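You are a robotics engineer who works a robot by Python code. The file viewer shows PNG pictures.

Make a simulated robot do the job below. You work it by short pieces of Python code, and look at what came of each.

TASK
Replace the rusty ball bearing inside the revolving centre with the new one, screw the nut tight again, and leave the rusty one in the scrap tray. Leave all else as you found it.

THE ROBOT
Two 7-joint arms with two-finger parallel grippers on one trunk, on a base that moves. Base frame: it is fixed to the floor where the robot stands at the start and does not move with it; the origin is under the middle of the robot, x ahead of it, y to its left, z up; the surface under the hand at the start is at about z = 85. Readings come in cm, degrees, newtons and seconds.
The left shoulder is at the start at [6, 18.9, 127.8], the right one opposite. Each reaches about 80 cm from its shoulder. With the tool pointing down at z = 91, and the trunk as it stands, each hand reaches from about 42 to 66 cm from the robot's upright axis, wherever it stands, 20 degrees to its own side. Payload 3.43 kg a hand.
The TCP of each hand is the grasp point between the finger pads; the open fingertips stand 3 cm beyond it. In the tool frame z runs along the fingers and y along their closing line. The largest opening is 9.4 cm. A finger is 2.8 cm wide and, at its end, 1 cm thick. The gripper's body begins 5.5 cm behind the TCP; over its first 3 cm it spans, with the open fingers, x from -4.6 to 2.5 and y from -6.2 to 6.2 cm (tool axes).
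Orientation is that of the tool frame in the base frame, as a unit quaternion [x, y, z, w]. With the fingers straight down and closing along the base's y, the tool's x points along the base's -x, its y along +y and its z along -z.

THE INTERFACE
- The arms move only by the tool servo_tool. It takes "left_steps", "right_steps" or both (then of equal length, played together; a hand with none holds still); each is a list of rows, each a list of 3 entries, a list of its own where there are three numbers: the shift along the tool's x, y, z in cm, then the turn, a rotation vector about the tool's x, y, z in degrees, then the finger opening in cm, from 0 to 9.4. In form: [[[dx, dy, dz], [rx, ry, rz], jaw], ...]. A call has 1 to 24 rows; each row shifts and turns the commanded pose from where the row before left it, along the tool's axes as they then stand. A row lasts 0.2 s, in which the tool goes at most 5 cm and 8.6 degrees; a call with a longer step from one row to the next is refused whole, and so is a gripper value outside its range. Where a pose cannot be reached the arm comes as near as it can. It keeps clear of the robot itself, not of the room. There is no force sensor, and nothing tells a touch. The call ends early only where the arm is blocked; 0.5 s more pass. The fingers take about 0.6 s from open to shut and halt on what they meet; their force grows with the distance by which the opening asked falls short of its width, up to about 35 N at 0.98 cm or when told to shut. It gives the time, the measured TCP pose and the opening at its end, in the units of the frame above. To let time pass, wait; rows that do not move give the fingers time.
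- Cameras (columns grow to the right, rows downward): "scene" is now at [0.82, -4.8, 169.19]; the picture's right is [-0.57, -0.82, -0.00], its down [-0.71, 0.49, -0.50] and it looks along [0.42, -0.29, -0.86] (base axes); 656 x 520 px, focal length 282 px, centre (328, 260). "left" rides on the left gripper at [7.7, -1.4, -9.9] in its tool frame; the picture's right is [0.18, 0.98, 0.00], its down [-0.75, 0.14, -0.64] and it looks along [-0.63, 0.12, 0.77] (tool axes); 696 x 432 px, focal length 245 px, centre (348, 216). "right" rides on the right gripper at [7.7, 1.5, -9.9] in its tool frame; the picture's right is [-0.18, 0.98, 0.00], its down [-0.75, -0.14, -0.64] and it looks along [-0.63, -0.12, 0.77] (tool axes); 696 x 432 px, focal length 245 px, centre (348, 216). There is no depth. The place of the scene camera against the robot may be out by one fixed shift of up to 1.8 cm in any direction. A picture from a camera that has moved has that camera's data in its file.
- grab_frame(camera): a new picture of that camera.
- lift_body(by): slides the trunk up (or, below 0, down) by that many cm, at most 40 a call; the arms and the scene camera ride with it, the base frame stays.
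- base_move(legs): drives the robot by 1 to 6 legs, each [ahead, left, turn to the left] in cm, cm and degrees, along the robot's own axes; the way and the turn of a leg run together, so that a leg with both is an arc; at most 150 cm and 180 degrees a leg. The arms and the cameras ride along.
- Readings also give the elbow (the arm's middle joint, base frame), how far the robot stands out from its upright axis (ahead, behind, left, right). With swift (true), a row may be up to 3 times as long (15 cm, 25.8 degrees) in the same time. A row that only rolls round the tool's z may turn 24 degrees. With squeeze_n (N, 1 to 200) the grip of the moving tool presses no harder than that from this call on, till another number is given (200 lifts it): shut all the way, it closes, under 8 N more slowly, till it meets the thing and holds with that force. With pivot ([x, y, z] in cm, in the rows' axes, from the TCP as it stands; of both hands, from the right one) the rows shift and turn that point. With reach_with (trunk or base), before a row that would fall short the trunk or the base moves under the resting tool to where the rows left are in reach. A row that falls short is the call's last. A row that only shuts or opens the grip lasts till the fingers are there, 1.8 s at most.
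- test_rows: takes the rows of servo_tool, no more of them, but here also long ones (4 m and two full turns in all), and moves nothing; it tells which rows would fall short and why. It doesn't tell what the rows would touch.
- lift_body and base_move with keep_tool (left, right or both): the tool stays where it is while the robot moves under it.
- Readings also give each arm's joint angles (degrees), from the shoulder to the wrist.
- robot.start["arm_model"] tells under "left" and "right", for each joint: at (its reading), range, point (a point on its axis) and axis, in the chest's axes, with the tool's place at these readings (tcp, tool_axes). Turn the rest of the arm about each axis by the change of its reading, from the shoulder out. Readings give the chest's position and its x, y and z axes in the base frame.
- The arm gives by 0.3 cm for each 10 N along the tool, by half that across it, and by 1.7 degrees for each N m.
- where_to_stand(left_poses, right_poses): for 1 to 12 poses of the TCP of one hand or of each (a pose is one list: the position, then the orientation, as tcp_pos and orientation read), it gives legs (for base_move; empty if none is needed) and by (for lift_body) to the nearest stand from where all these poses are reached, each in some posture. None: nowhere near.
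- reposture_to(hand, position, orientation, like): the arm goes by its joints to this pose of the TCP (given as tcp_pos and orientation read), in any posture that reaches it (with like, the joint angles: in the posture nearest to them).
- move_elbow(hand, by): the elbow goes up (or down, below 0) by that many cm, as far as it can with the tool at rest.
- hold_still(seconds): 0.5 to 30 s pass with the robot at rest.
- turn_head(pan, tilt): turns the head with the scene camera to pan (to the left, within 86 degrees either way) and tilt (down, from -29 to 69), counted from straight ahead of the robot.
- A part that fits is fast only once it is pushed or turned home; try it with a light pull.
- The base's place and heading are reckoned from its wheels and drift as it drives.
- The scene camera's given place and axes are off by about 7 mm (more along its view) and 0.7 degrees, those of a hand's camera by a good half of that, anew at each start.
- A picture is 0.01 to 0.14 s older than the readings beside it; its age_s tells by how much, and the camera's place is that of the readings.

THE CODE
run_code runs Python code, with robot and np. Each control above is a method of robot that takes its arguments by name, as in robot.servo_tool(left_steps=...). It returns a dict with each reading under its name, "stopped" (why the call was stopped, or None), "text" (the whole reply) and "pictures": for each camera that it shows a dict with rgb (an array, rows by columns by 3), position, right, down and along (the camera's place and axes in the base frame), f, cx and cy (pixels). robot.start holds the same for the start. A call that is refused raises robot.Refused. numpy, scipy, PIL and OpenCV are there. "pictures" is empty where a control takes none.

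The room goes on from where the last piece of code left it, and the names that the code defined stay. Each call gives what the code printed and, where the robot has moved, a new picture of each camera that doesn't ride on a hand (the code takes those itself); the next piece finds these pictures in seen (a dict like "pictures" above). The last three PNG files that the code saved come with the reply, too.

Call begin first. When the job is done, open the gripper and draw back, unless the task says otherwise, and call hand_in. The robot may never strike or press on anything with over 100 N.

Request:
begin()

```text
The code runs in /workdir/runs/start0.
time_s: 0.0
left_tcp_pos: [34.84, -4.89, 118.33]
left_orientation: [-0.001, 1.0, 0.0, 0.0]
left_gripper_width: 9.41
left_joint angles: [-39.5, 20.7, 4.3, 110.0, 0.0, 44.9, 39.5]
left_elbow: [17.81, 8.95, 155.59]
right_tcp_pos: [35.6, -46.28, 112.85]
right_orientation: [0.001, 1.0, 0.001, -0.002]
right_gripper_width: 9.4
right_joint angles: [42.7, 25.4, 15.8, 97.9, 0.0, 40.9, -42.7]
right_elbow: [20.59, -32.41, 151.61]
trunk travel left (down, up): [-85.0, 14.0]
robot x, y, heading: [-0.43, 0.15, -0.1]
stands out: [41.2, 23.0, 27.9, 52.6]
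chest position: [0.15, -0.2, 127.76]
chest axes: [[1.0, 0.0, -0.0012], [0.0, 1.0, 0.0015], [0.0012, -0.0015, 1.0]]
head pan, tilt: [-34.5, 59.6]
at 0 s; pictures: scene
```

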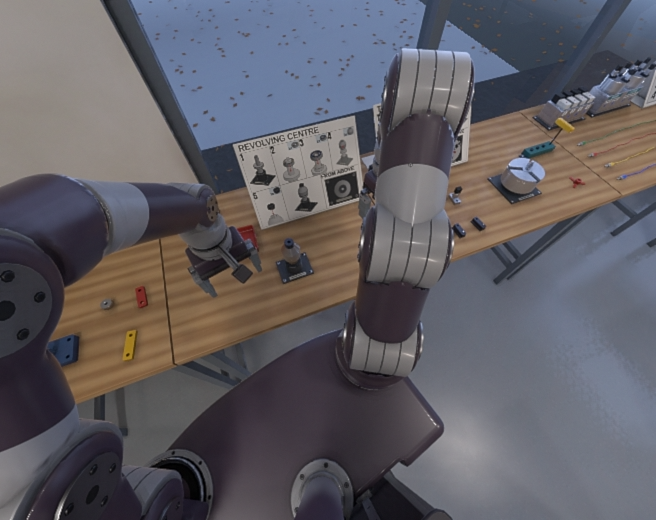

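```python
from PIL import Image
import json
print({k:v for k,v in robot.start.items() if k not in('pictures','text')})
def save(p,name,scale=1,crop=None):
    im=Image.fromarray(np.asarray(p['rgb']).astype(np.uint8))
    if crop: im=im.crop(crop)
    if scale!=1: im=im.resize((int(im.width*scale),int(im.height*scale)),Image.LANCZOS)
    im.save(name)
def grab(c):
    r=robot.grab_frame(camera=c); return r['pictures'][c]
L=grab('left');R=grab('right');S=grab('scene')
save(L,'l.png',1.5);save(R,'r.png',1.5);save(S,'s.png',4,(180,100,480,320))
for p in (L,R,S): print({k:v for k,v in p.items() if k!='rgb'})
```

```text
{'stopped': None, 'time_s': 0.0, 'left_tcp_pos': [34.84, -4.89, 118.33], 'left_orientation': [-0.001, 1.0, 0.0, 0.0], 'left_gripper_width': 9.41, 'left_joint angles': [-39.5, 20.7, 4.3, 110.0, 0.0, 44.9, 39.5], 'left_elbow': [17.81, 8.95, 155.59], 'right_tcp_pos': [35.6, -46.28, 112.85], 'right_orientation': [0.001, 1.0, 0.001, -0.002], 'right_gripper_width': 9.4, 'right_joint angles': [42.7, 25.4, 15.8, 97.9, 0.0, 40.9, -42.7], 'right_elbow': [20.59, -32.41, 151.61], 'trunk travel left (down, up)': [-85.0, 14.0], 'robot x, y, heading': [-0.43, 0.15, -0.1], 'stands out': [41.2, 23.0, 27.9, 52.6], 'chest position': [0.15, -0.2, 127.76], 'chest axes': [[1.0, 0.0, -0.0012], [0.0, 1.0, 0.0015], [0.0012, -0.0015, 1.0]], 'head pan, tilt': [-34.5, 59.6], 'arm_model': {'left': {'at': [-39.54, 20.69, 4.34, 109.96, 0.03, 44.89, 39.51], 'range': [[-129.0, 129.0], [-18.0, 155.0], [-26.0, 95.0], [2.0, 147.0], [-164.0, 164.0], [-115.0, 55.0], [-172.0, 172.0]], 'point': [[5.86, 19.05, -9.98], [5.85, 19.07, 0.02], [10.16, 15.52, 14.88], [17.75, 9.26, 27.82], [24.36, 3.8, 24.17], [34.41, -4.5, 11.19], [34.43, -4.52, 4.19]], 'axis': [[-0.0012, 0.0015, 1.0], [0.6366, 0.7712, -0.0004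], [0.6366, 0.7712, -0.0004], [0.6366, 0.7712, -0.0004], [-0.5463, 0.4513, 0.7056], [0.6363, 0.7715, -0.0008], [-0.0026, 0.0032, 1.0]], 'slides': [False, False, False, False, False, False, False], 'tcp': [34.46, -4.56, -9.31], 'tool_axes': [[-1.0, 0.0001, -0.0026], [0.0001, 1.0, -0.0032], [0.0026, -0.0032, -1.0]]}, 'right': {'at': [42.75, 25.43, 15.8, 97.86, -0.03, 40.89, -42.73], 'range': [[-129.0, 129.0], [-18.0, 155.0], [-26.0, 95.0], [2.0, 147.0], [-164.0, 164.0], [-115.0, 55.0], [-172.0, 172.0]], 'point': [[5.86, -18.71, -9.93], [5.85, -18.7, 0.07], [10.84, -23.3, 14.42], [20.43, -32.16, 24.1], [26.52, -37.79, 19.85], [35.38, -45.99, 5.97], [35.39, -46.0, -1.03]], 'axis': [[0.0012, -0.0015, -1.0], [0.6787, 0.7344, -0.0003], [0.6787, 0.7344, -0.0003], [0.6787, 0.7344, -0.0003], [0.4818, -0.4456, -0.7545], [0.6785, 0.7346, -0.0006], [0.0013, -0.002, -1.0]], 'slides': [False, False, False, False, False, False, False], 'tcp': [35.41, -46.03, -14.53], 'tool_axes': [[-1.0, 0.0, -0.0013], [0.0, 1.0, -0.002], [0.0013, -0.002, -1.0]]}}}
{'position': array([ 27.01,  -6.29, 128.34]), 'right': array([-1.846e-01,  9.828e-01, -9.000e-04]), 'down': array([0.7538, 0.1421, 0.6415]), 'along': array([ 0.6306,  0.1177, -0.7671]), 'f': 244.8, 'cx': 348.0, 'cy': 216.0, 'age_s': 0.043}
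{'position': array([ 27.97, -45.04, 123.01]), 'right': array([0.1835, 0.983 , 0.0027]), 'down': array([ 0.754 , -0.1425,  0.6413]), 'along': array([ 0.6307, -0.1156, -0.7674]), 'f': 244.8, 'cx': 348.0, 'cy': 216.0, 'age_s': 0.037}
{'position': array([  0.82,  -4.8 , 169.19]), 'right': array([-5.665e-01, -8.241e-01, -5.000e-04]), 'down': array([-0.7113,  0.4893, -0.5046]), 'along': array([ 0.4161, -0.2855, -0.8634]), 'f': 282.0, 'cx': 328.0, 'cy': 260.0, 'age_s': 0.027}
at 0 s; pictures: l.png, r.png, s.png
```

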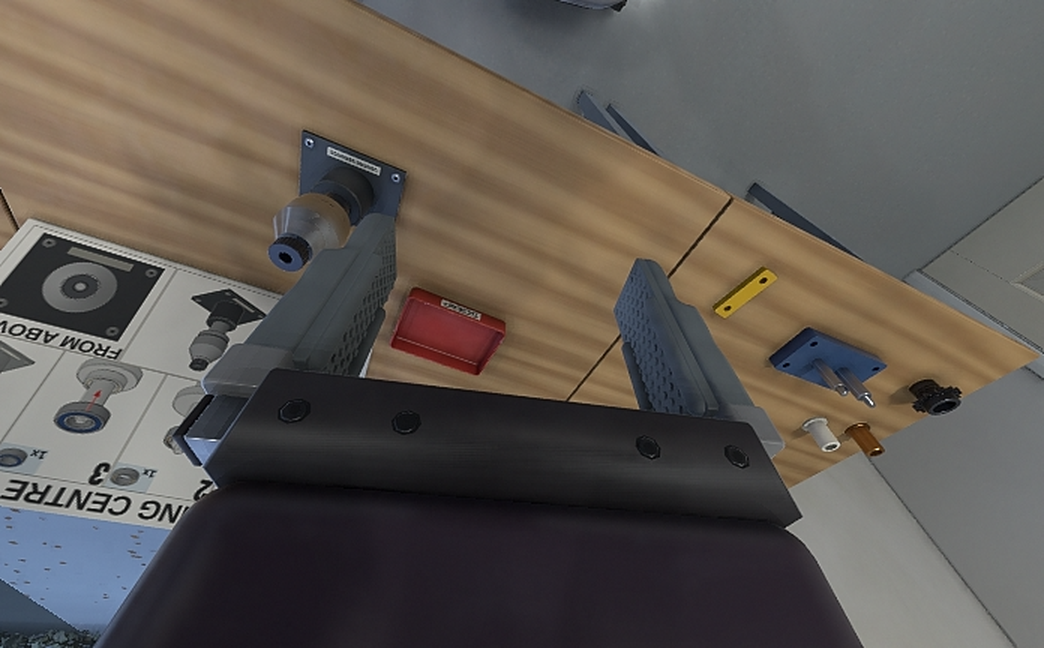

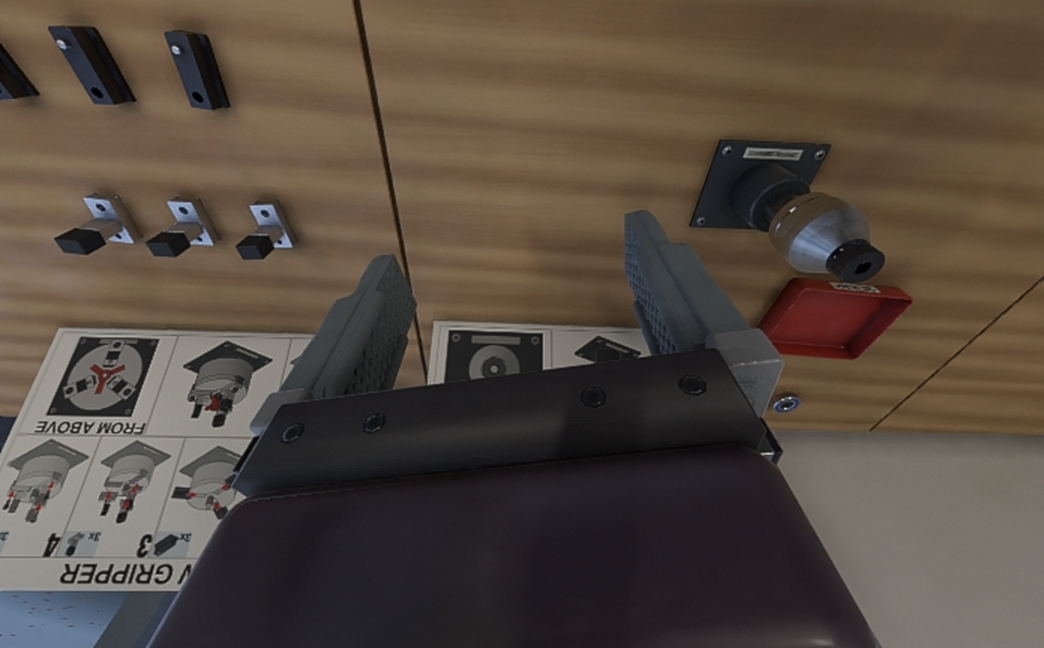

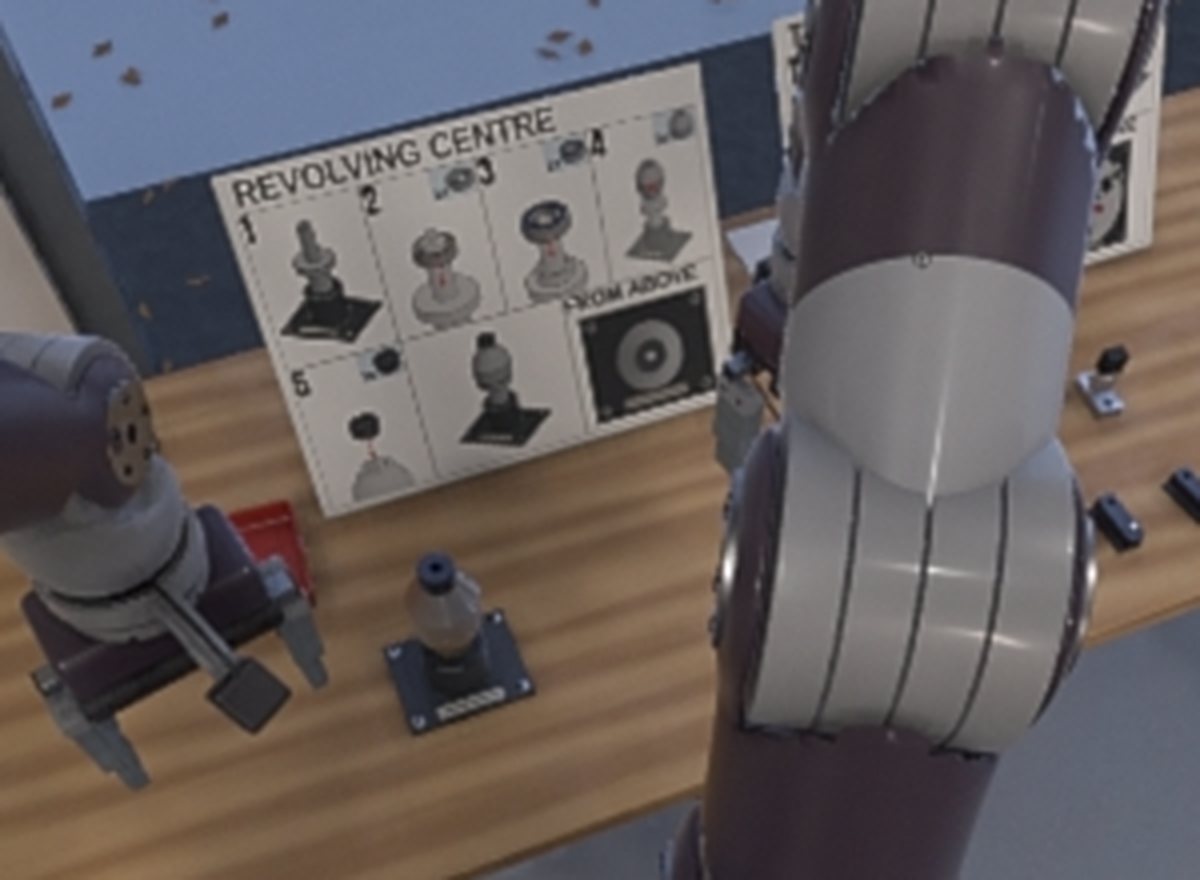

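```python
from scipy.spatial.transform import Rotation as Rot
def ray(p,u,v):
    d=p['along']+p['right']*(u-p['cx'])/p['f']+p['down']*(v-p['cy'])/p['f']
    return np.array(p['position'],float),d/np.linalg.norm(d)
def hit(p,u,v,z=85):
    o,d=ray(p,u,v); return o+d*(z-o[2])/d[2]
def proj(p,X):
    d=np.array(X,float)-p['position']; a=d@p['along']
    return np.array([p['cx']+p['f']*(d@p['right'])/a,p['cy']+p['f']*(d@p['down'])/a])
def tri(obs):
    A=np.zeros((3,3));b=np.zeros(3)
    for p,u,v in obs:
        o,d=ray(p,u,v);M=np.eye(3)-np.outer(d,d);A+=M;b+=M@o
    X=np.linalg.solve(A,b)
    return X,[np.round(proj(p,X)-[u,v],1) for p,u,v in obs]
np.set_printoptions(precision=2,suppress=True)
print('nut top',tri([(L,287/1.5,257/1.5),(R,863/1.5,265/1.5),(S,180+435/4,100+570/4)]))
print('screw FR',tri([(L,309/1.5,143/1.5),(R,727/1.5,151/1.5),(S,180+525/4,100+686/4)]))
print('screw FL',tri([(L,396/1.5,178/1.5),(R,820/1.5,154/1.5),(S,180+419/4,100+722/4)]))
print('bearing',hit(R,786/1.5,403/1.5,85.5))
print('tray',[hit(L,u/1.5,v/1.5,87) for u,v in [(412,289),(505,322),(479,374),(391,345)]])
print('card',[hit(S,180+u/4,100+v/4) for u,v in [(327,517),(720,400)]])
print('edge',[hit(S,u,v) for u,v in [(175,365),(350,298),(600,205)]])
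```

```text
nut top (array([ 46.28, -22.64,  99.72]), [array([ 7.6, -2.1]), array([ 3.7, -0.1]), array([ 2.3, -2.7])])
screw FR (array([ 41.64, -26.64,  84.23]), [array([ 5.6, -0.7]), array([ 1.7, -0.7]), array([ 1.9, -2.3])])
screw FL (array([ 43.82, -17.41,  83.99]), [array([ 4.9, -0.8]), array([1., 0.]), array([ 1.9, -2. ])])
bearing [ 83.26 -11.54  85.5 ]
tray [array([ 57.67, -15.79,  87.  ]), array([61.08, -2.46, 87.  ]), array([72.92, -4.95, 87.  ]), array([ 68.89, -19.02,  87.  ])]
card [array([ 66.1 , -19.93,  85.  ]), array([ 56.85, -58.59,  85.  ])]
edge [array([37.56, 22.74, 85.  ]), array([ 25.77, -30.46,  85.  ]), array([   1.75, -134.12,   85.  ])]
at 0 s; pictures: none, as the robot has not moved
```

```python
ST=dict(robot.start)
def upd(r):
    global ST
    for k,v in r.items():
        if k not in('pictures',): ST[k]=v
    return r
def pose(h):
    return np.array(ST[h+'_tcp_pos'],float),Rot.from_quat(ST[h+'_orientation'])
JAW={'left':9.4,'right':9.4}
def Rdown(yaw=0,pitch=0,roll=0):
    # yaw about base z, pitch>0 tilts the fingers forward (away from the camera side)
    return Rot.from_euler('z',yaw,degrees=True)*Rot.from_euler('y',-pitch,degrees=True)*Rot.from_euler('x',roll,degrees=True)*Rot.from_quat([0,1,0,0])
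def mkrows(p0,R0,p1,R1,jaw,step=3.0,astep=7.0,nmin=1):
    p1=np.array(p1,float)
    rv=(R0.inv()*R1).as_rotvec()
    n=int(max(nmin,np.ceil(np.linalg.norm(p1-p0)/step),np.ceil(np.degrees(np.linalg.norm(rv))/astep)))
    rows=[];Rp=R0
    for i in range(n):
        d=Rp.inv().apply((p1-p0)/n)
        rows.append([d.tolist(),np.degrees(rv/n).tolist(),float(jaw)])
        Rp=Rp*Rot.from_rotvec(rv/n)
    return rows
def show(h):
    p,R=pose(h)
    print(h,'t',ST['time_s'],'p',p,'z',R.as_matrix()[:,2],'yaw %.1f'%np.degrees(np.arctan2(-R.as_matrix()[0,1],R.as_matrix()[1,1])),'w',ST[h+'_gripper_width'],'q',ST[h+'_joint angles'],'stop',ST['stopped'])
def servo(h,rows,**kw):
    for i in range(0,len(rows),24):
        r=upd(robot.servo_tool(**{h+'_steps':rows[i:i+24]},**kw))
        if r['stopped']:
            print('STOPPED',r['stopped']);break
    return r
def goto(h,p1=None,R1=None,jaw=None,step=3.0,astep=7.0,v=True,**kw):
    p0,R0=pose(h)
    if p1 is None:p1=p0
    if R1 is None:R1=R0
    if jaw is not None: JAW[h]=jaw
    r=servo(h,mkrows(p0,R0,p1,R1,JAW[h],step,astep),**kw)
    if v: show(h)
    return r
def test(h,p1,R1):
    p0,R0=pose(h)
    r=robot.test_rows(**{h+'_steps':mkrows(p0,R0,p1,R1,JAW[h],4.9,8.5)[:24]})
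    print(r['text'][:900]);return r
r=test('right',[52,-39,110],Rdown(-12,50))
print(r.keys())
```

```text
every row is in reach
dict_keys(['stopped', 'text', 'every row is in reach', 'pictures'])
at 0 s; pictures: scene
```

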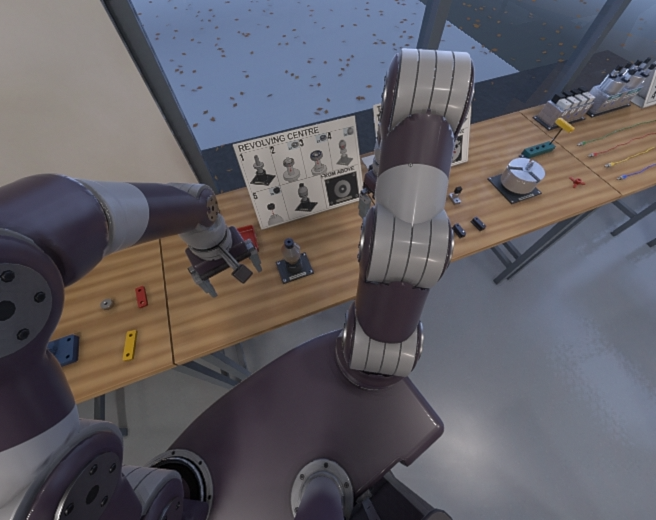

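```python
print(Rdown(-12,50).as_matrix())
goto('right',[52,-39,110],Rdown(-12,50))
R1=grab('right')
im=Image.fromarray(R1['rgb']).rotate(180).resize((1392,864),Image.LANCZOS);im.save('r.png')
```

```text
[[-0.63  0.21  0.75]
 [ 0.13  0.98 -0.16]
 [-0.77 -0.   -0.64]]
right t 2.1 p [ 52.2  -39.13 110.06] z [ 0.75 -0.16 -0.65] yaw -11.8 w 9.4 q [29.0, -7.2, 94.4, 49.8, 113.1, 14.3, -125.1] stop None
at 2 s; pictures: scene, r.png
```

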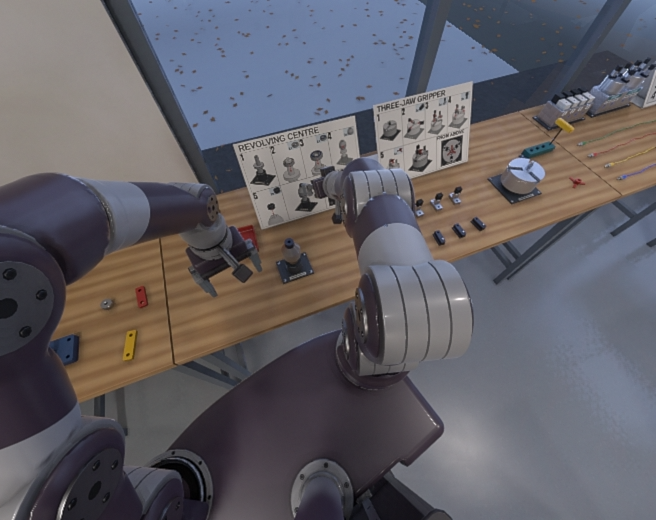

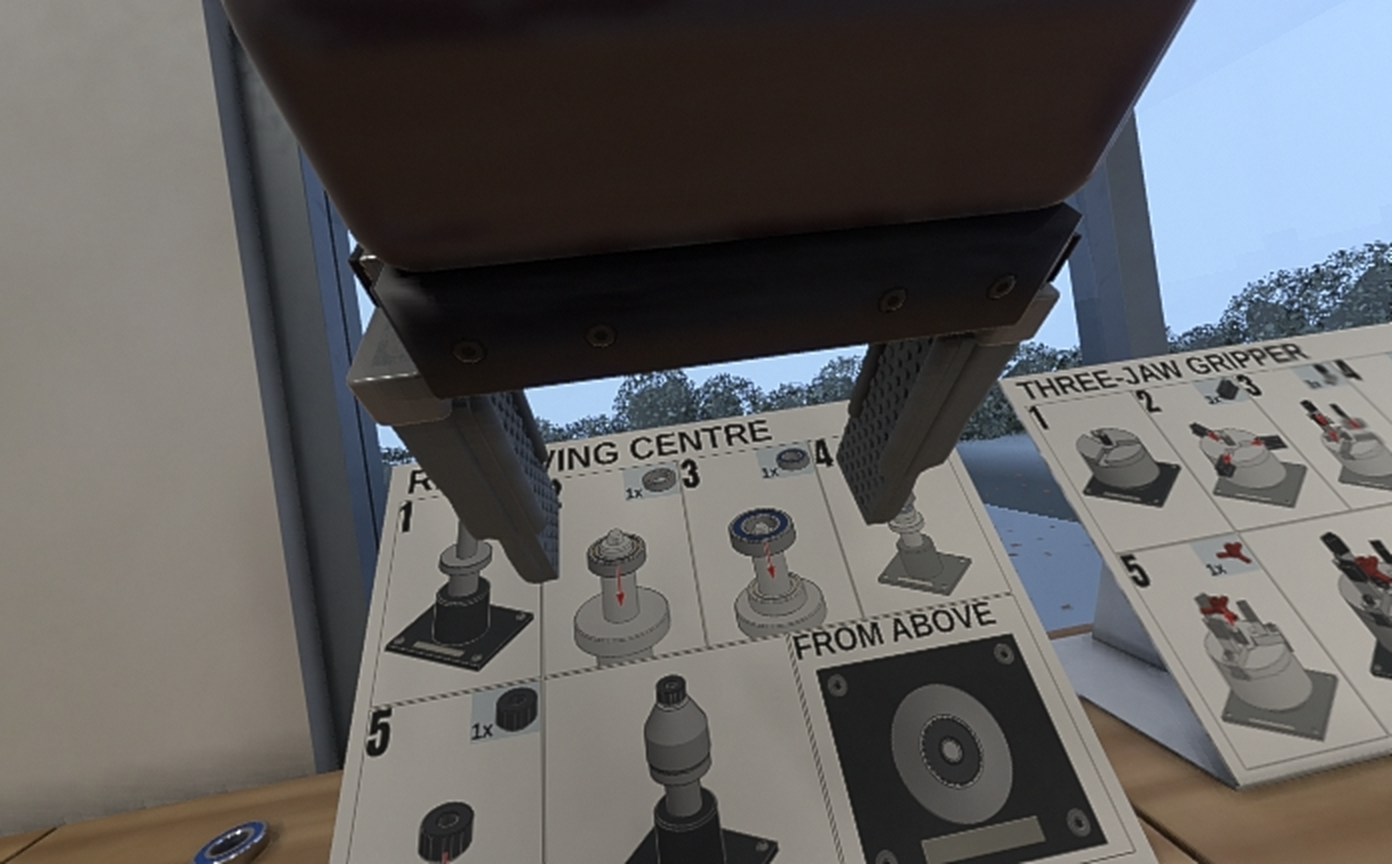

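```python
def un(u,v,s=2): return (696-u/s,432-v/s)
print(tri([(R1,*un(392,465)),(S,180+212/4,100+177/4)]))
print(tri([(R1,*un(232,840)),(R,786/1.5,403/1.5)]))
def shot(c,name=None,s=2,crop=None):
    p=grab(c)
    im=Image.fromarray(p['rgb']).rotate(180)
    if crop: im=im.crop(crop)
    im.resize((int(im.width*s),int(im.height*s)),Image.LANCZOS).save(name or c[0]+'.png')
    return p
goto('right',[58,-37,117],Rdown(-12,48))
R2=shot('right')
```

```text
(array([ 81.95, -24.38, 110.61]), [array([ 5.9, -4.2]), array([ 1.6, -2.5])])
(array([ 72.16, -18.11,  93.07]), [array([-1.8,  0.1]), array([0.9, 0.1])])
right t 3.5 p [ 57.91 -36.85 117.06] z [ 0.73 -0.16 -0.66] yaw -12.5 w 9.4 q [21.6, 5.2, 60.7, 67.3, 101.9, 7.1, -108.0] stop None
at 4 s; pictures: scene, r.png
```

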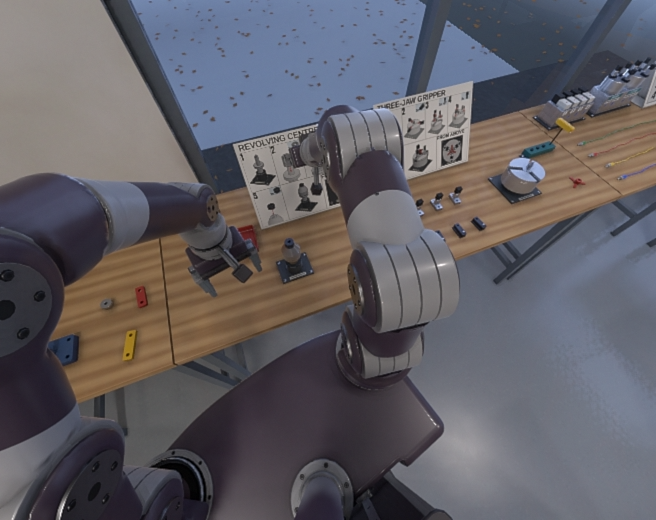

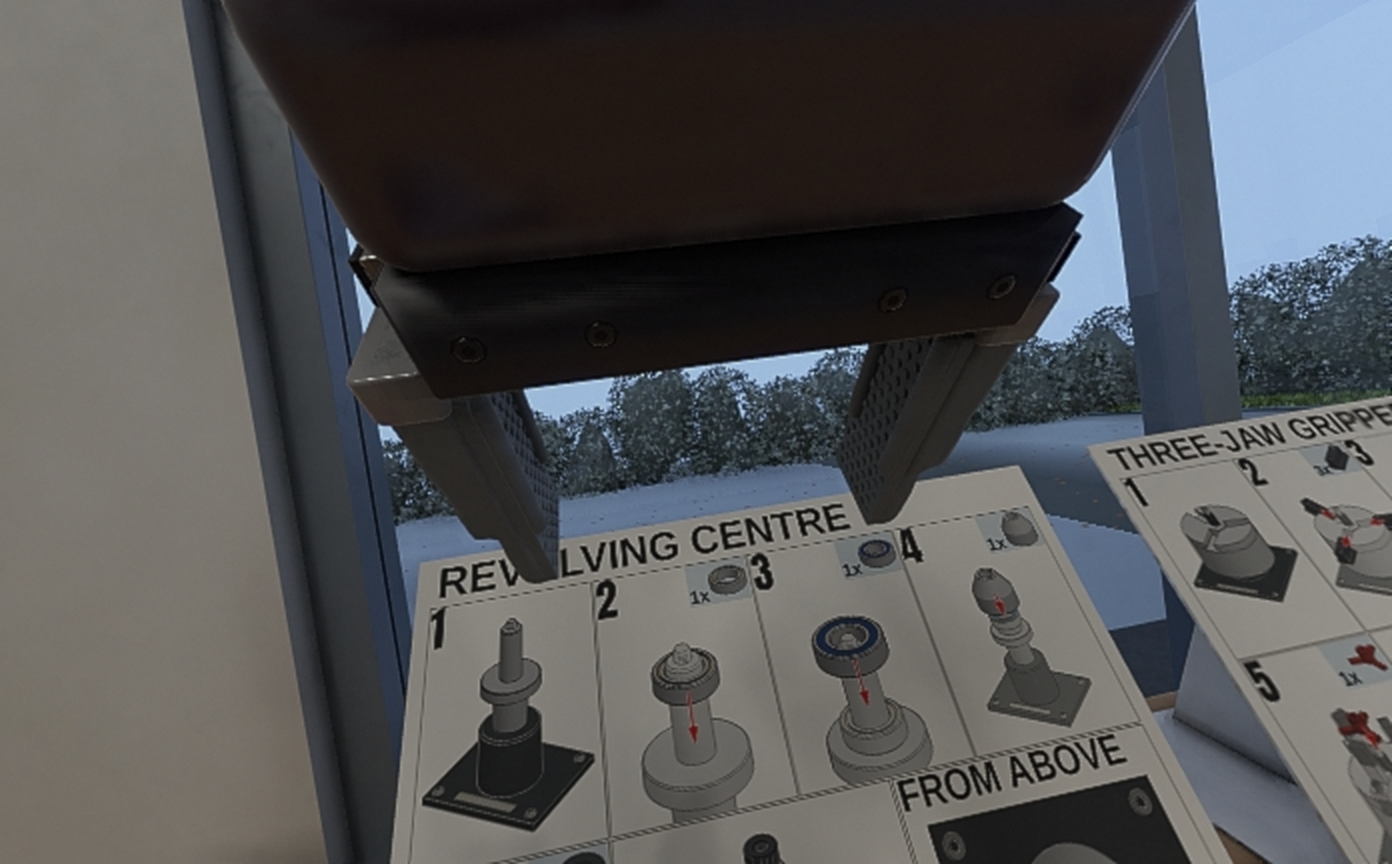

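```python
print(tri([(R1,*un(392,465)),(R2,*un(421,563))]))
print(tri([(R1,*un(761,527)),(R2,*un(849,637))]))
print(tri([(R1,*un(1001,380)),(R2,*un(1088,447))]))
print(tri([(R1,*un(615,537)),(R2,*un(683,652))]))
print(tri([(R1,*un(835,685)),(R2,*un(952,844))]))
print(hit(R1,*un(232,840),86))
im=Image.fromarray(R2['rgb']).rotate(180).crop((200,240,580,432));im.resize((1520,768),Image.BICUBIC).save('a.png')
```

```text
(array([ 81.58, -25.39, 111.11]), [array([-0.7,  0.2]), array([ 0.8, -0.3])])
(array([ 71.4 , -49.56, 103.16]), [array([-0.7,  0.6]), array([ 0.8, -0.7])])
(array([ 72.89, -75.4 , 110.96]), [array([-0.1,  0.1]), array([ 0.1, -0.1])])
(array([ 74.24, -39.79, 103.98]), [array([-0.6,  0.4]), array([ 0.7, -0.5])])
(array([ 65.55, -50.17,  94.41]), [array([-0.6,  0.5]), array([ 0.7, -0.6])])
[ 85.13 -10.98  86.  ]
at 4 s; pictures: a.png
```

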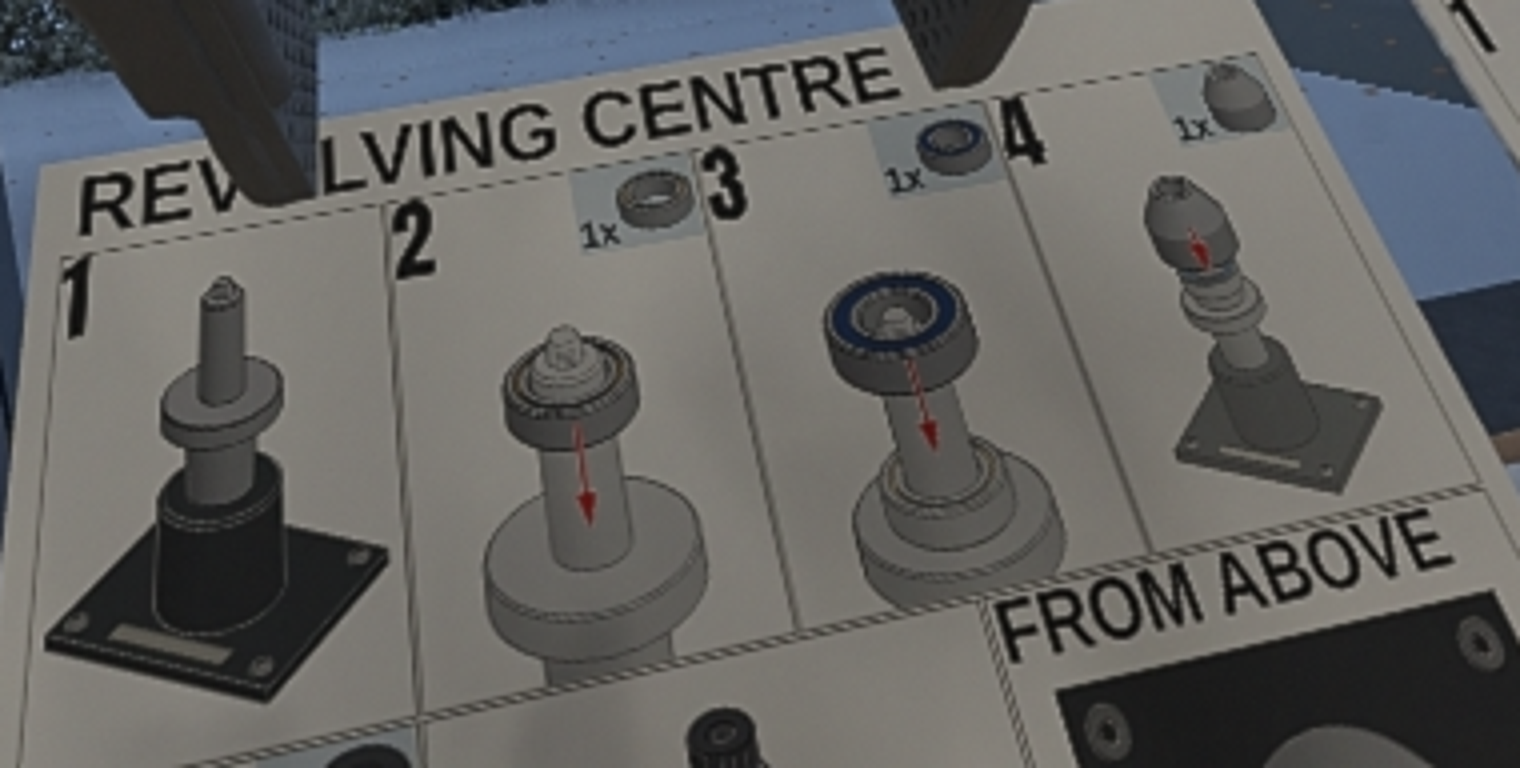

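```python
goto('right',[42,-42,113],Rdown(-12,0))
goto('left',[36,2,118],Rdown(0,-35))
L1=shot('left')
for nm,a in [('L down',dict(left_poses=[[85,-11,88]+Rdown(-12).as_quat().tolist()])),('R down',dict(right_poses=[[85,-11,88]+Rdown(-12).as_quat().tolist()])),('L 30',dict(left_poses=[[85,-11,88]+Rdown(-12,30).as_quat().tolist()]))]:
    try: print(nm,robot.where_to_stand(**a)['text'])
    except Exception as e: print(nm,e)
```

```text
right t 6.2 p [ 41.72 -42.14 113.34] z [-0.   -0.01 -1.  ] yaw -11.7 w 9.4 q [32.6, 40.7, -9.7, 106.5, -0.7, 42.2, -20.3] stop None
left t 7.9 p [ 34.92  -2.65 118.43] z [-0.19 -0.   -0.98] yaw 0.0 w 9.41 q [-33.2, 25.0, 2.2, 106.5, 7.4, 55.6, 28.5] stop None
L down legs: [[37.5, -7.5, 0.0], [0.0, 0.0, -15.0]]
by: 0.0
R down legs: [[30.0, -15.0, 0.0], [0.0, 0.0, 15.0]]
by: 0.0
L 30 legs: [[30.0, -15.0, 0.0]]
by: 0.0
at 8 s; pictures: scene, l.png
```

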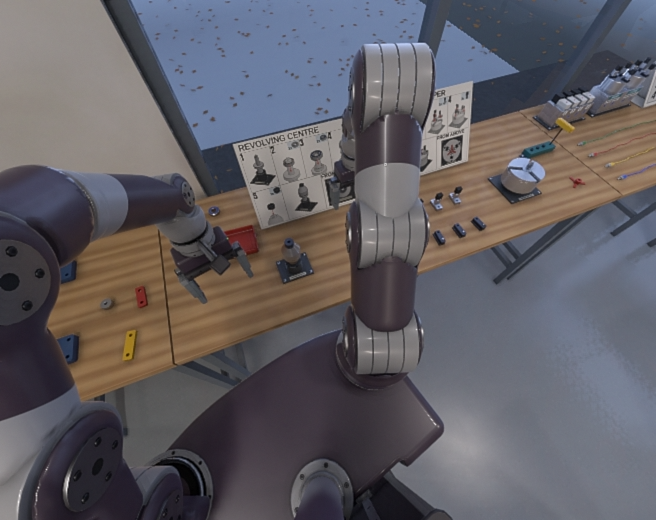

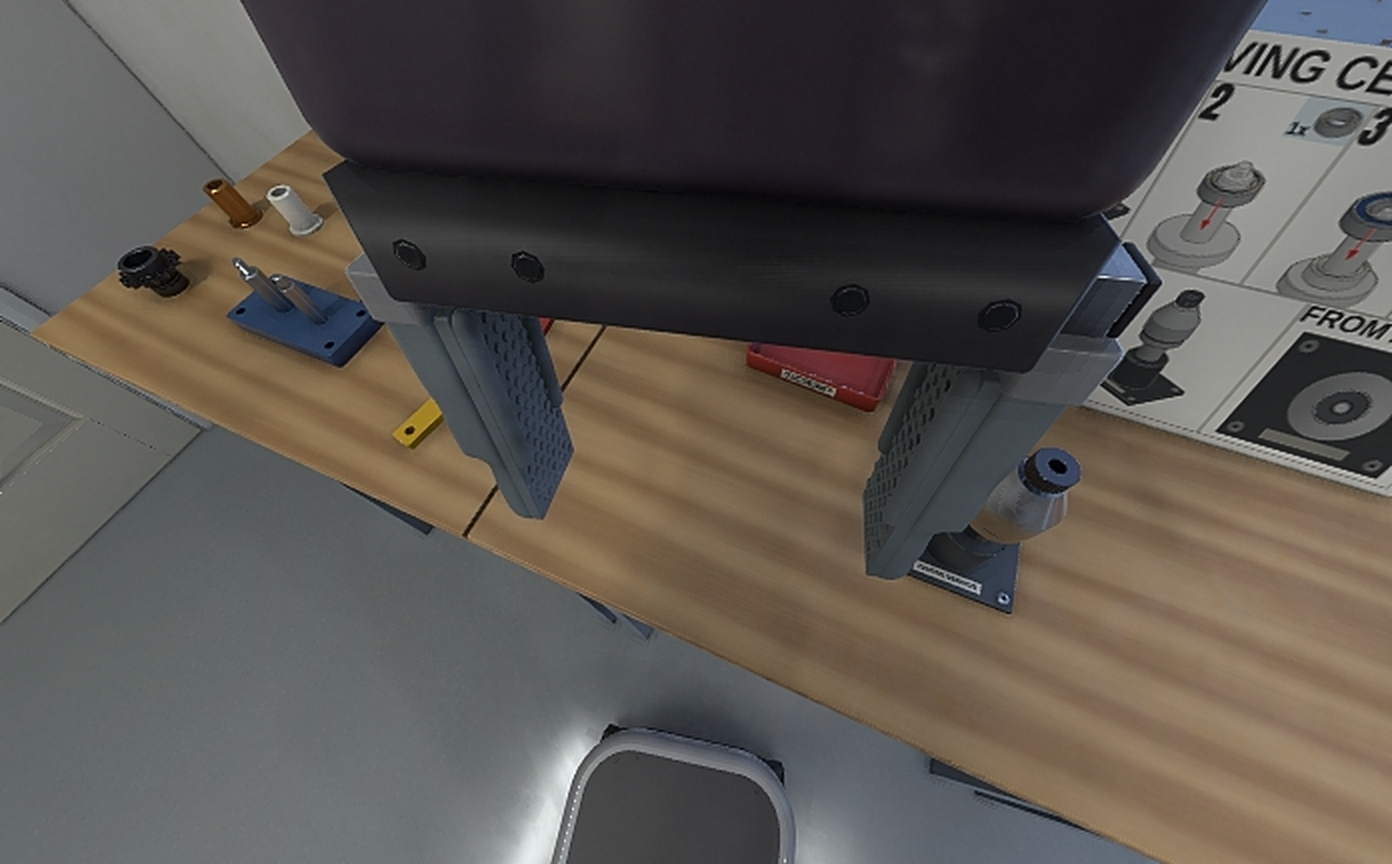

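```python
print(ST['text'])
for nm,u,v,z in [('baseFL',612,728,8),('baseFR',782,765,8),('base top',700,740,25),('leg1',615,620,0),('leg1b',650,637,0),('leg2',931,765,0),('leg2b',978,795,0),('leg0',430,530,0),('edge',465,537,85),('edge',1180,860,85)]:
    print(nm,hit(L1,*un(u,v),z))
S1=seen['scene']
print(hit(S1,214,211,86))
save(S1,'s.png',5,(160,170,340,300))
```

```text
time_s: 7.9
left_tcp_pos: [34.92, -2.65, 118.43]
left_orientation: [0.0, 0.995, -0.001, -0.096]
left_gripper_width: 9.41
left_joint angles: [-33.2, 25.0, 2.2, 106.5, 7.4, 55.6, 28.5]
left_elbow: [20.4, 9.57, 154.57]
left hand out of reach, approached as far as the arm can: row 3 (row 3: joint 6 at its end (1 is at the shoulder); short by 1.1 cm and 5.0 degrees)
right_tcp_pos: [41.72, -42.13, 113.33]
right_orientation: [0.102, 0.995, -0.004, 0.0]
right_gripper_width: 9.4
right_joint angles: [32.6, 40.7, -9.7, 106.5, -0.7, 42.2, -20.3]
right_elbow: [23.98, -30.37, 151.62]
left joints allow a turn about the tool's z of: [200.0, -140.0]
trunk travel left (down, up): [-85.0, 14.0]
robot x, y, heading: [-0.43, 0.15, -0.1]
stands out: [47.3, 23.0, 27.8, 48.4]
chest position: [0.22, -0.21, 127.72]
chest axes: [[1.0, 0.0, -0.0014], [0.0, 1.0, 0.0013], [0.0014, -0.0013, 1.0]]
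head pan, tilt: [-34.5, 59.6]
baseFL [21.01 16.75  8.  ]
baseFR [ 21.12 -19.46   8.  ]
base top [23.28 -2.42 25.  ]
leg1 [43.08 23.52  0.  ]
leg1b [40.79 13.94  0.  ]
leg2 [ 26.53 -52.1    0.  ]
leg2b [ 22.94 -61.49   0.  ]
leg0 [56.8 80.6  0. ]
edge [38.61 21.37 85.  ]
edge [ 25.82 -36.92  85.  ]
[83.23 -8.78 86.  ]
at 8 s; pictures: s.png
```

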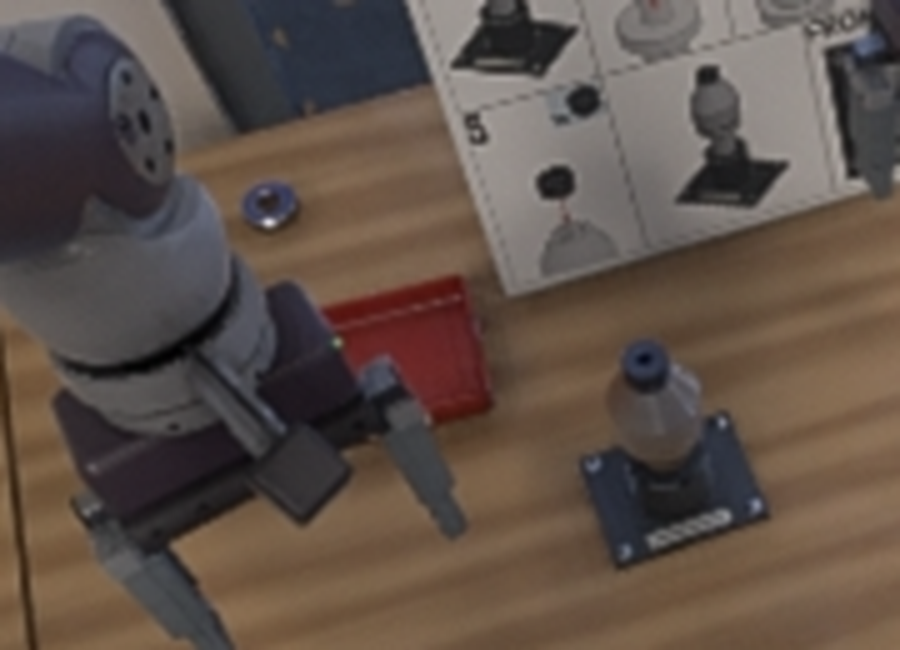

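```python
def servo(h,rows,**kw):
    for i in range(0,len(rows),24):
        r=upd(robot.servo_tool(**{h+'_steps':rows[i:i+24]},**kw))
        ex=[l for l in r['text'].split('\n') if ('reach' in l or 'short' in l or 'block' in l or 'stop' in l)]
        if r['stopped'] or ex:
            print('!!',r['stopped'],ex);break
    return r
goto('left',[44,10,114],Rdown(0,0))
print(ST['text'])
servo('left',[[[0,0,0],[0,0,20],9.4]]*8);show('left')
L2=shot('left')
```

```text
left t 9.7 p [ 43.91  10.03 114.02] z [ 0.  0. -1.] yaw 0.2 w 9.41 q [-13.0, 26.9, 6.4, 107.1, 0.0, 39.3, 13.2] stop None
time_s: 9.7
left_tcp_pos: [43.91, 10.03, 114.02]
left_orientation: [-0.002, 1.0, 0.001, 0.001]
left_gripper_width: 9.41
left_joint angles: [-13.0, 26.9, 6.4, 107.1, 0.0, 39.3, 13.2]
left_elbow: [24.46, 14.77, 153.22]
right_tcp_pos: [41.69, -42.15, 113.33]
right_orientation: [0.102, 0.995, -0.004, 0.0]
right_gripper_width: 9.4
right_joint angles: [32.7, 40.7, -9.7, 106.5, -0.7, 42.2, -20.4]
right_elbow: [23.98, -30.37, 151.62]
left joints allow a turn about the tool's z of: [180.0, -160.0]
trunk travel left (down, up): [-84.9, 14.1]
robot x, y, heading: [-0.43, 0.15, -0.1]
stands out: [48.8, 23.0, 26.6, 48.4]
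chest position: [0.24, -0.19, 127.72]
chest axes: [[1.0, 0.0, -0.0015], [0.0, 1.0, 0.0011], [0.0015, -0.0011, 1.0]]
head pan, tilt: [-34.5, 59.6]
left t 11.8 p [ 44.    10.01 113.86] z [ 0. -0. -1.] yaw -160.4 w 9.41 q [-13.1, 25.7, 9.1, 105.5, 0.1, 39.4, -147.5] stop None
at 12 s; pictures: scene, l.png
```

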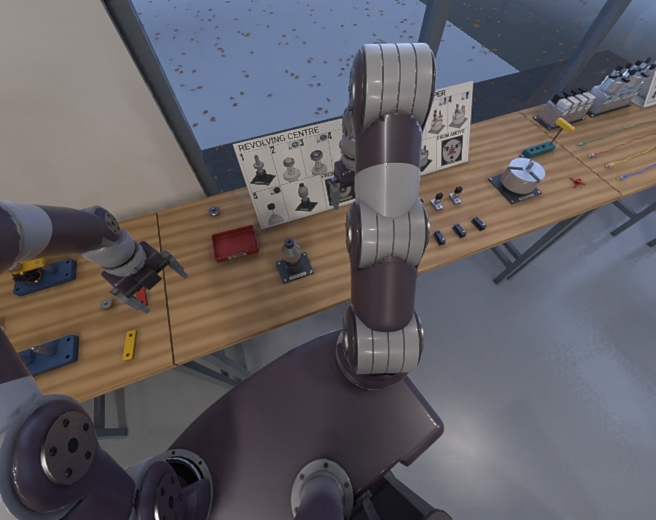

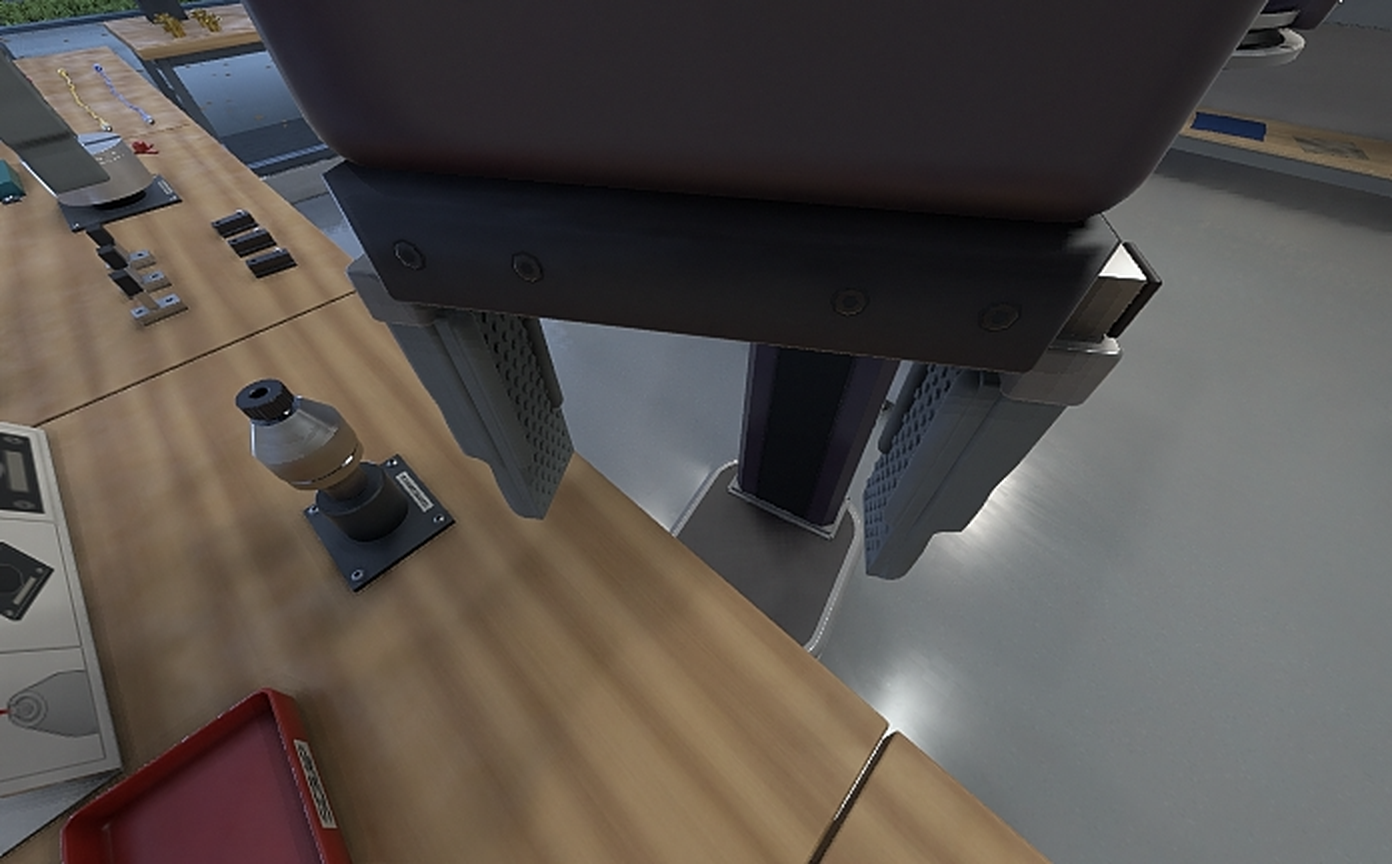

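```python
for z in (18,22,26): print(hit(L2,*un(735,490),z),hit(L2,*un(833,533),z))
goto('left',[46,10,108],Rdown(-160,45))
L3=shot('left')
```

```text
[-13.59 -12.34  18.  ] [-14.5   13.62  18.  ]
[-11.16 -11.35  22.  ] [-12.03  13.64  22.  ]
[ -8.72 -10.36  26.  ] [-9.56 13.65 26.  ]
!! None ['left hand out of reach, approached as far as the arm can: row 3 (row 3: joint 6 at its end (1 is at the shoulder); short by 0.6 cm and 4.0 degrees)']
left t 13.2 p [ 44.62   9.92 111.83] z [-0.24 -0.09 -0.97] yaw -159.6 w 9.41 q [-9.2, 37.7, 6.1, 94.2, 8.9, 55.3, -156.4] stop None
at 13 s; pictures: scene, l.png
```

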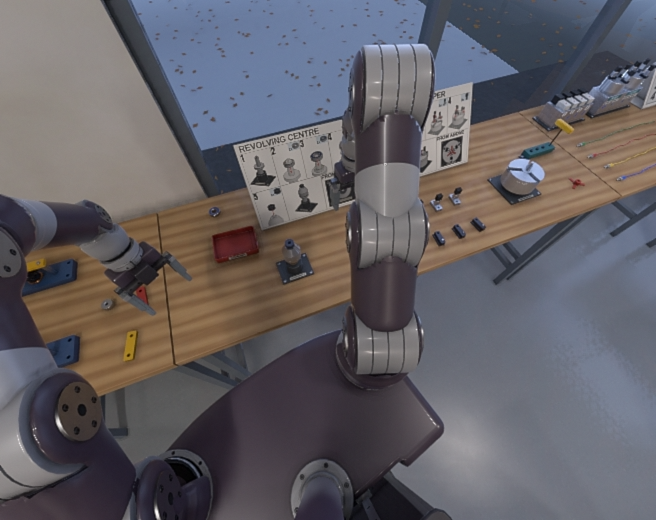

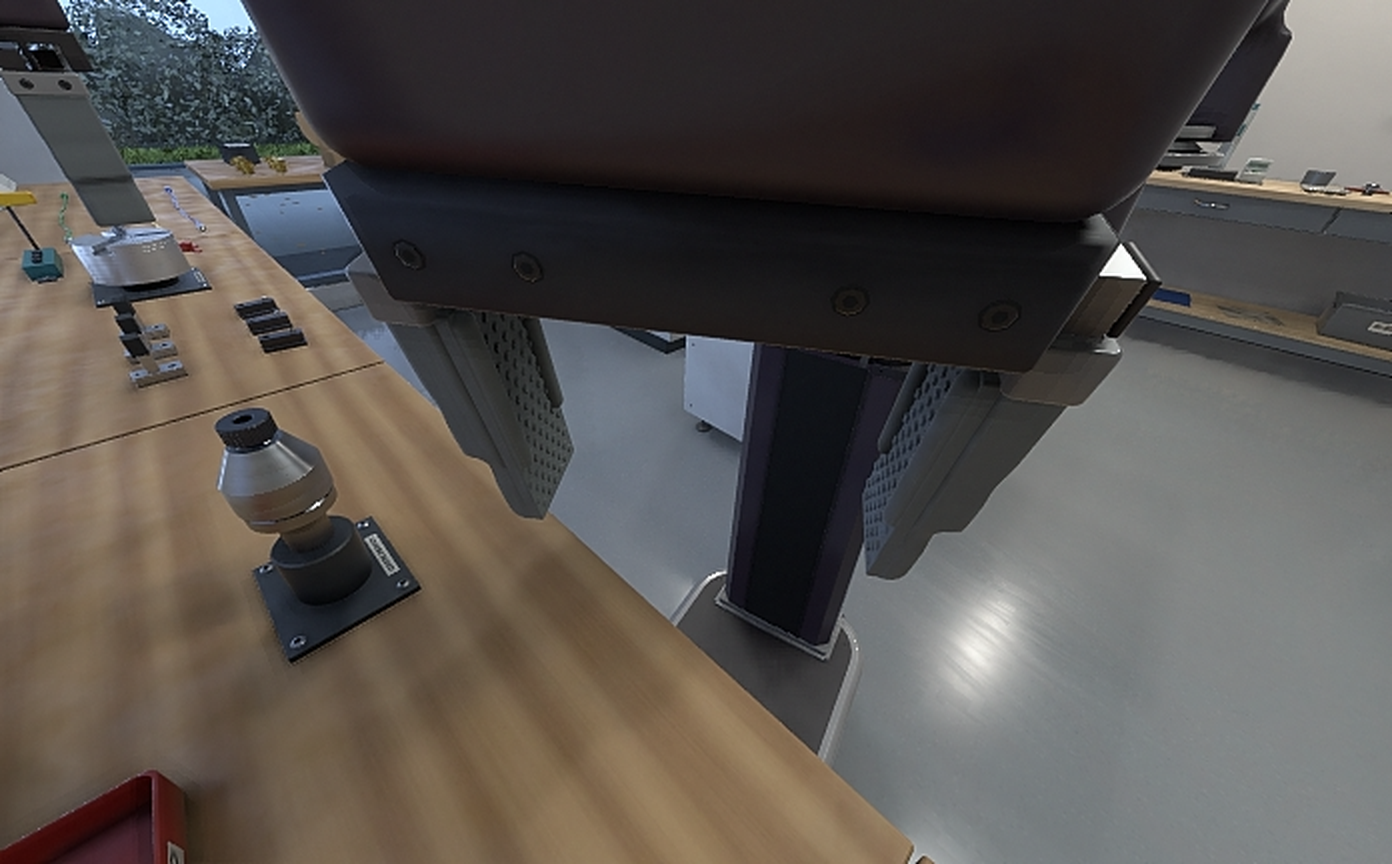

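```python
o,d=ray(L3,*un(860,362));print([o+d*(x-o[0])/d[0] for x in(10,0,-10)])
goto('left',[46,10,106],Rdown(-112,0))
L4=shot('left')
```

```text
[array([10. ,  8. , 99.1]), array([-0.  ,  6.42, 94.41]), array([-10.  ,   4.85,  89.73])]
left t 15.2 p [ 45.9    9.81 106.05] z [ 0.  0. -1.] yaw -112.2 w 9.41 q [-12.6, 37.1, 12.3, 100.0, -0.2, 30.3, -99.3] stop None
at 15 s; pictures: scene, l.png
```

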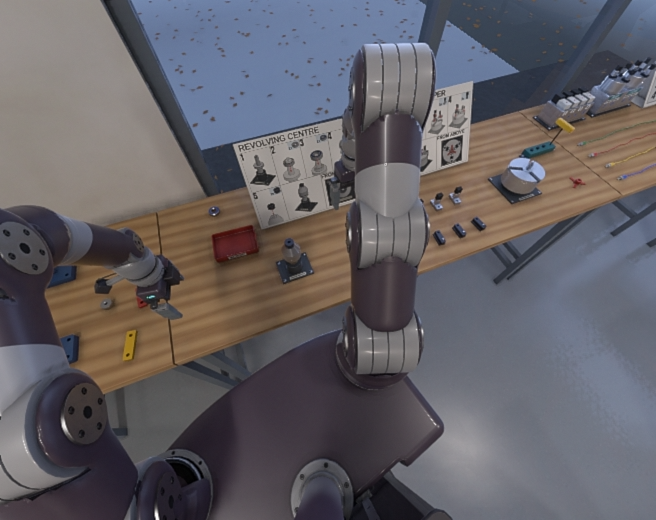

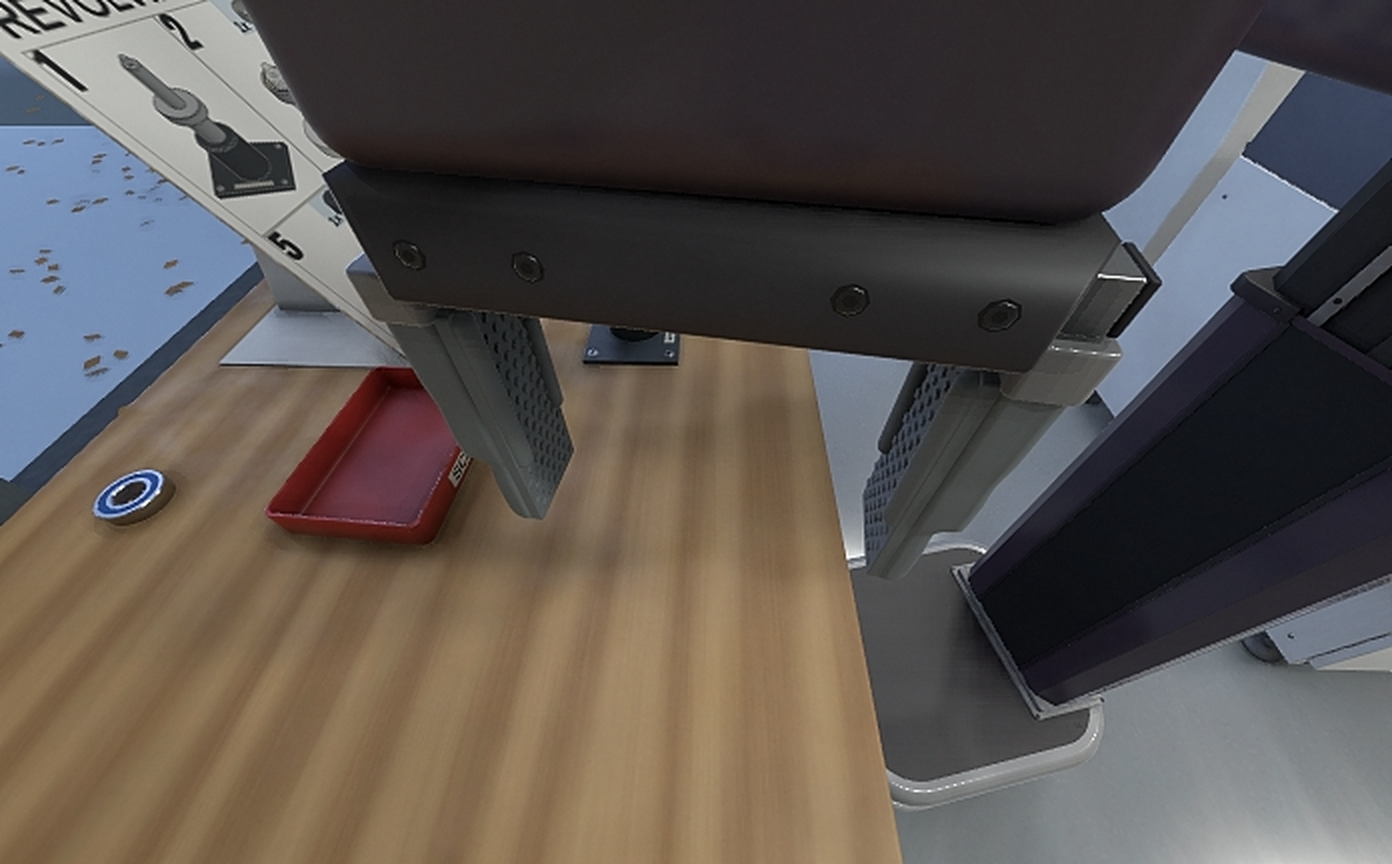

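```python
print(tri([(L4,*un(130,490)),(R1,*un(232,840)),(R,786/1.5,403/1.5)]))
print([hit(L4,*un(u,v),85) for u,v in [(808,352),(897,860)]])
goto('left',[42,24,116],Rdown(0,0),astep=8)
goto('right',[37,-36,119],Rdown(0,0))
r=upd(robot.base_move(legs=[[0,0,-12.3],[3,-11.5,0]]));print(r['text'])
r=upd(robot.turn_head(pan=0,tilt=58))
```

```text
(array([ 85.13, -10.71,  85.21]), [array([-1.3,  0.1]), array([ 1.6, -6.2]), array([0.9, 3.3])])
[array([ 29.95, -15.38,  85.  ]), array([38.35, 20.25, 85.  ])]
left t 19.1 p [ 41.94  24.24 115.88] z [-0.01 -0.   -1.  ] yaw 0.1 w 9.41 q [8.6, 19.5, 10.3, 109.6, 0.2, 41.0, -8.6] stop None
right t 20.4 p [ 36.82 -36.06 119.  ] z [-0.  0. -1.] yaw 0.2 w 9.4 q [29.2, 24.3, -9.3, 121.2, 0.3, 43.9, -29.6] stop None
time_s: 23.0
left_tcp_pos: [46.71, 3.27, 115.92]
left_orientation: [0.107, 0.994, -0.002, -0.001]
left_gripper_width: 9.41
left_joint angles: [8.6, 19.2, 10.3, 109.9, 0.3, 40.6, -8.8]
left_elbow: [26.32, 4.67, 154.87]
right_tcp_pos: [28.92, -54.6, 118.88]
right_orientation: [0.106, 0.994, 0.002, 0.0]
right_gripper_width: 9.4
right_joint angles: [29.3, 24.4, -9.3, 121.1, 0.3, 43.9, -29.7]
right_elbow: [12.79, -40.48, 156.63]
trunk travel left (down, up): [-85.0, 14.0]
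robot x, y, heading: [0.55, -11.7, -12.2]
stands out: [46.8, 25.4, 30.4, 42.3]
chest position: [0.6, -11.55, 127.7]
chest axes: [[0.977, -0.2133, -0.0013], [0.2133, 0.977, 0.0001], [0.0013, -0.0004, 1.0]]
head pan, tilt: [-34.5, 59.6]
at 24 s; pictures: scene
```

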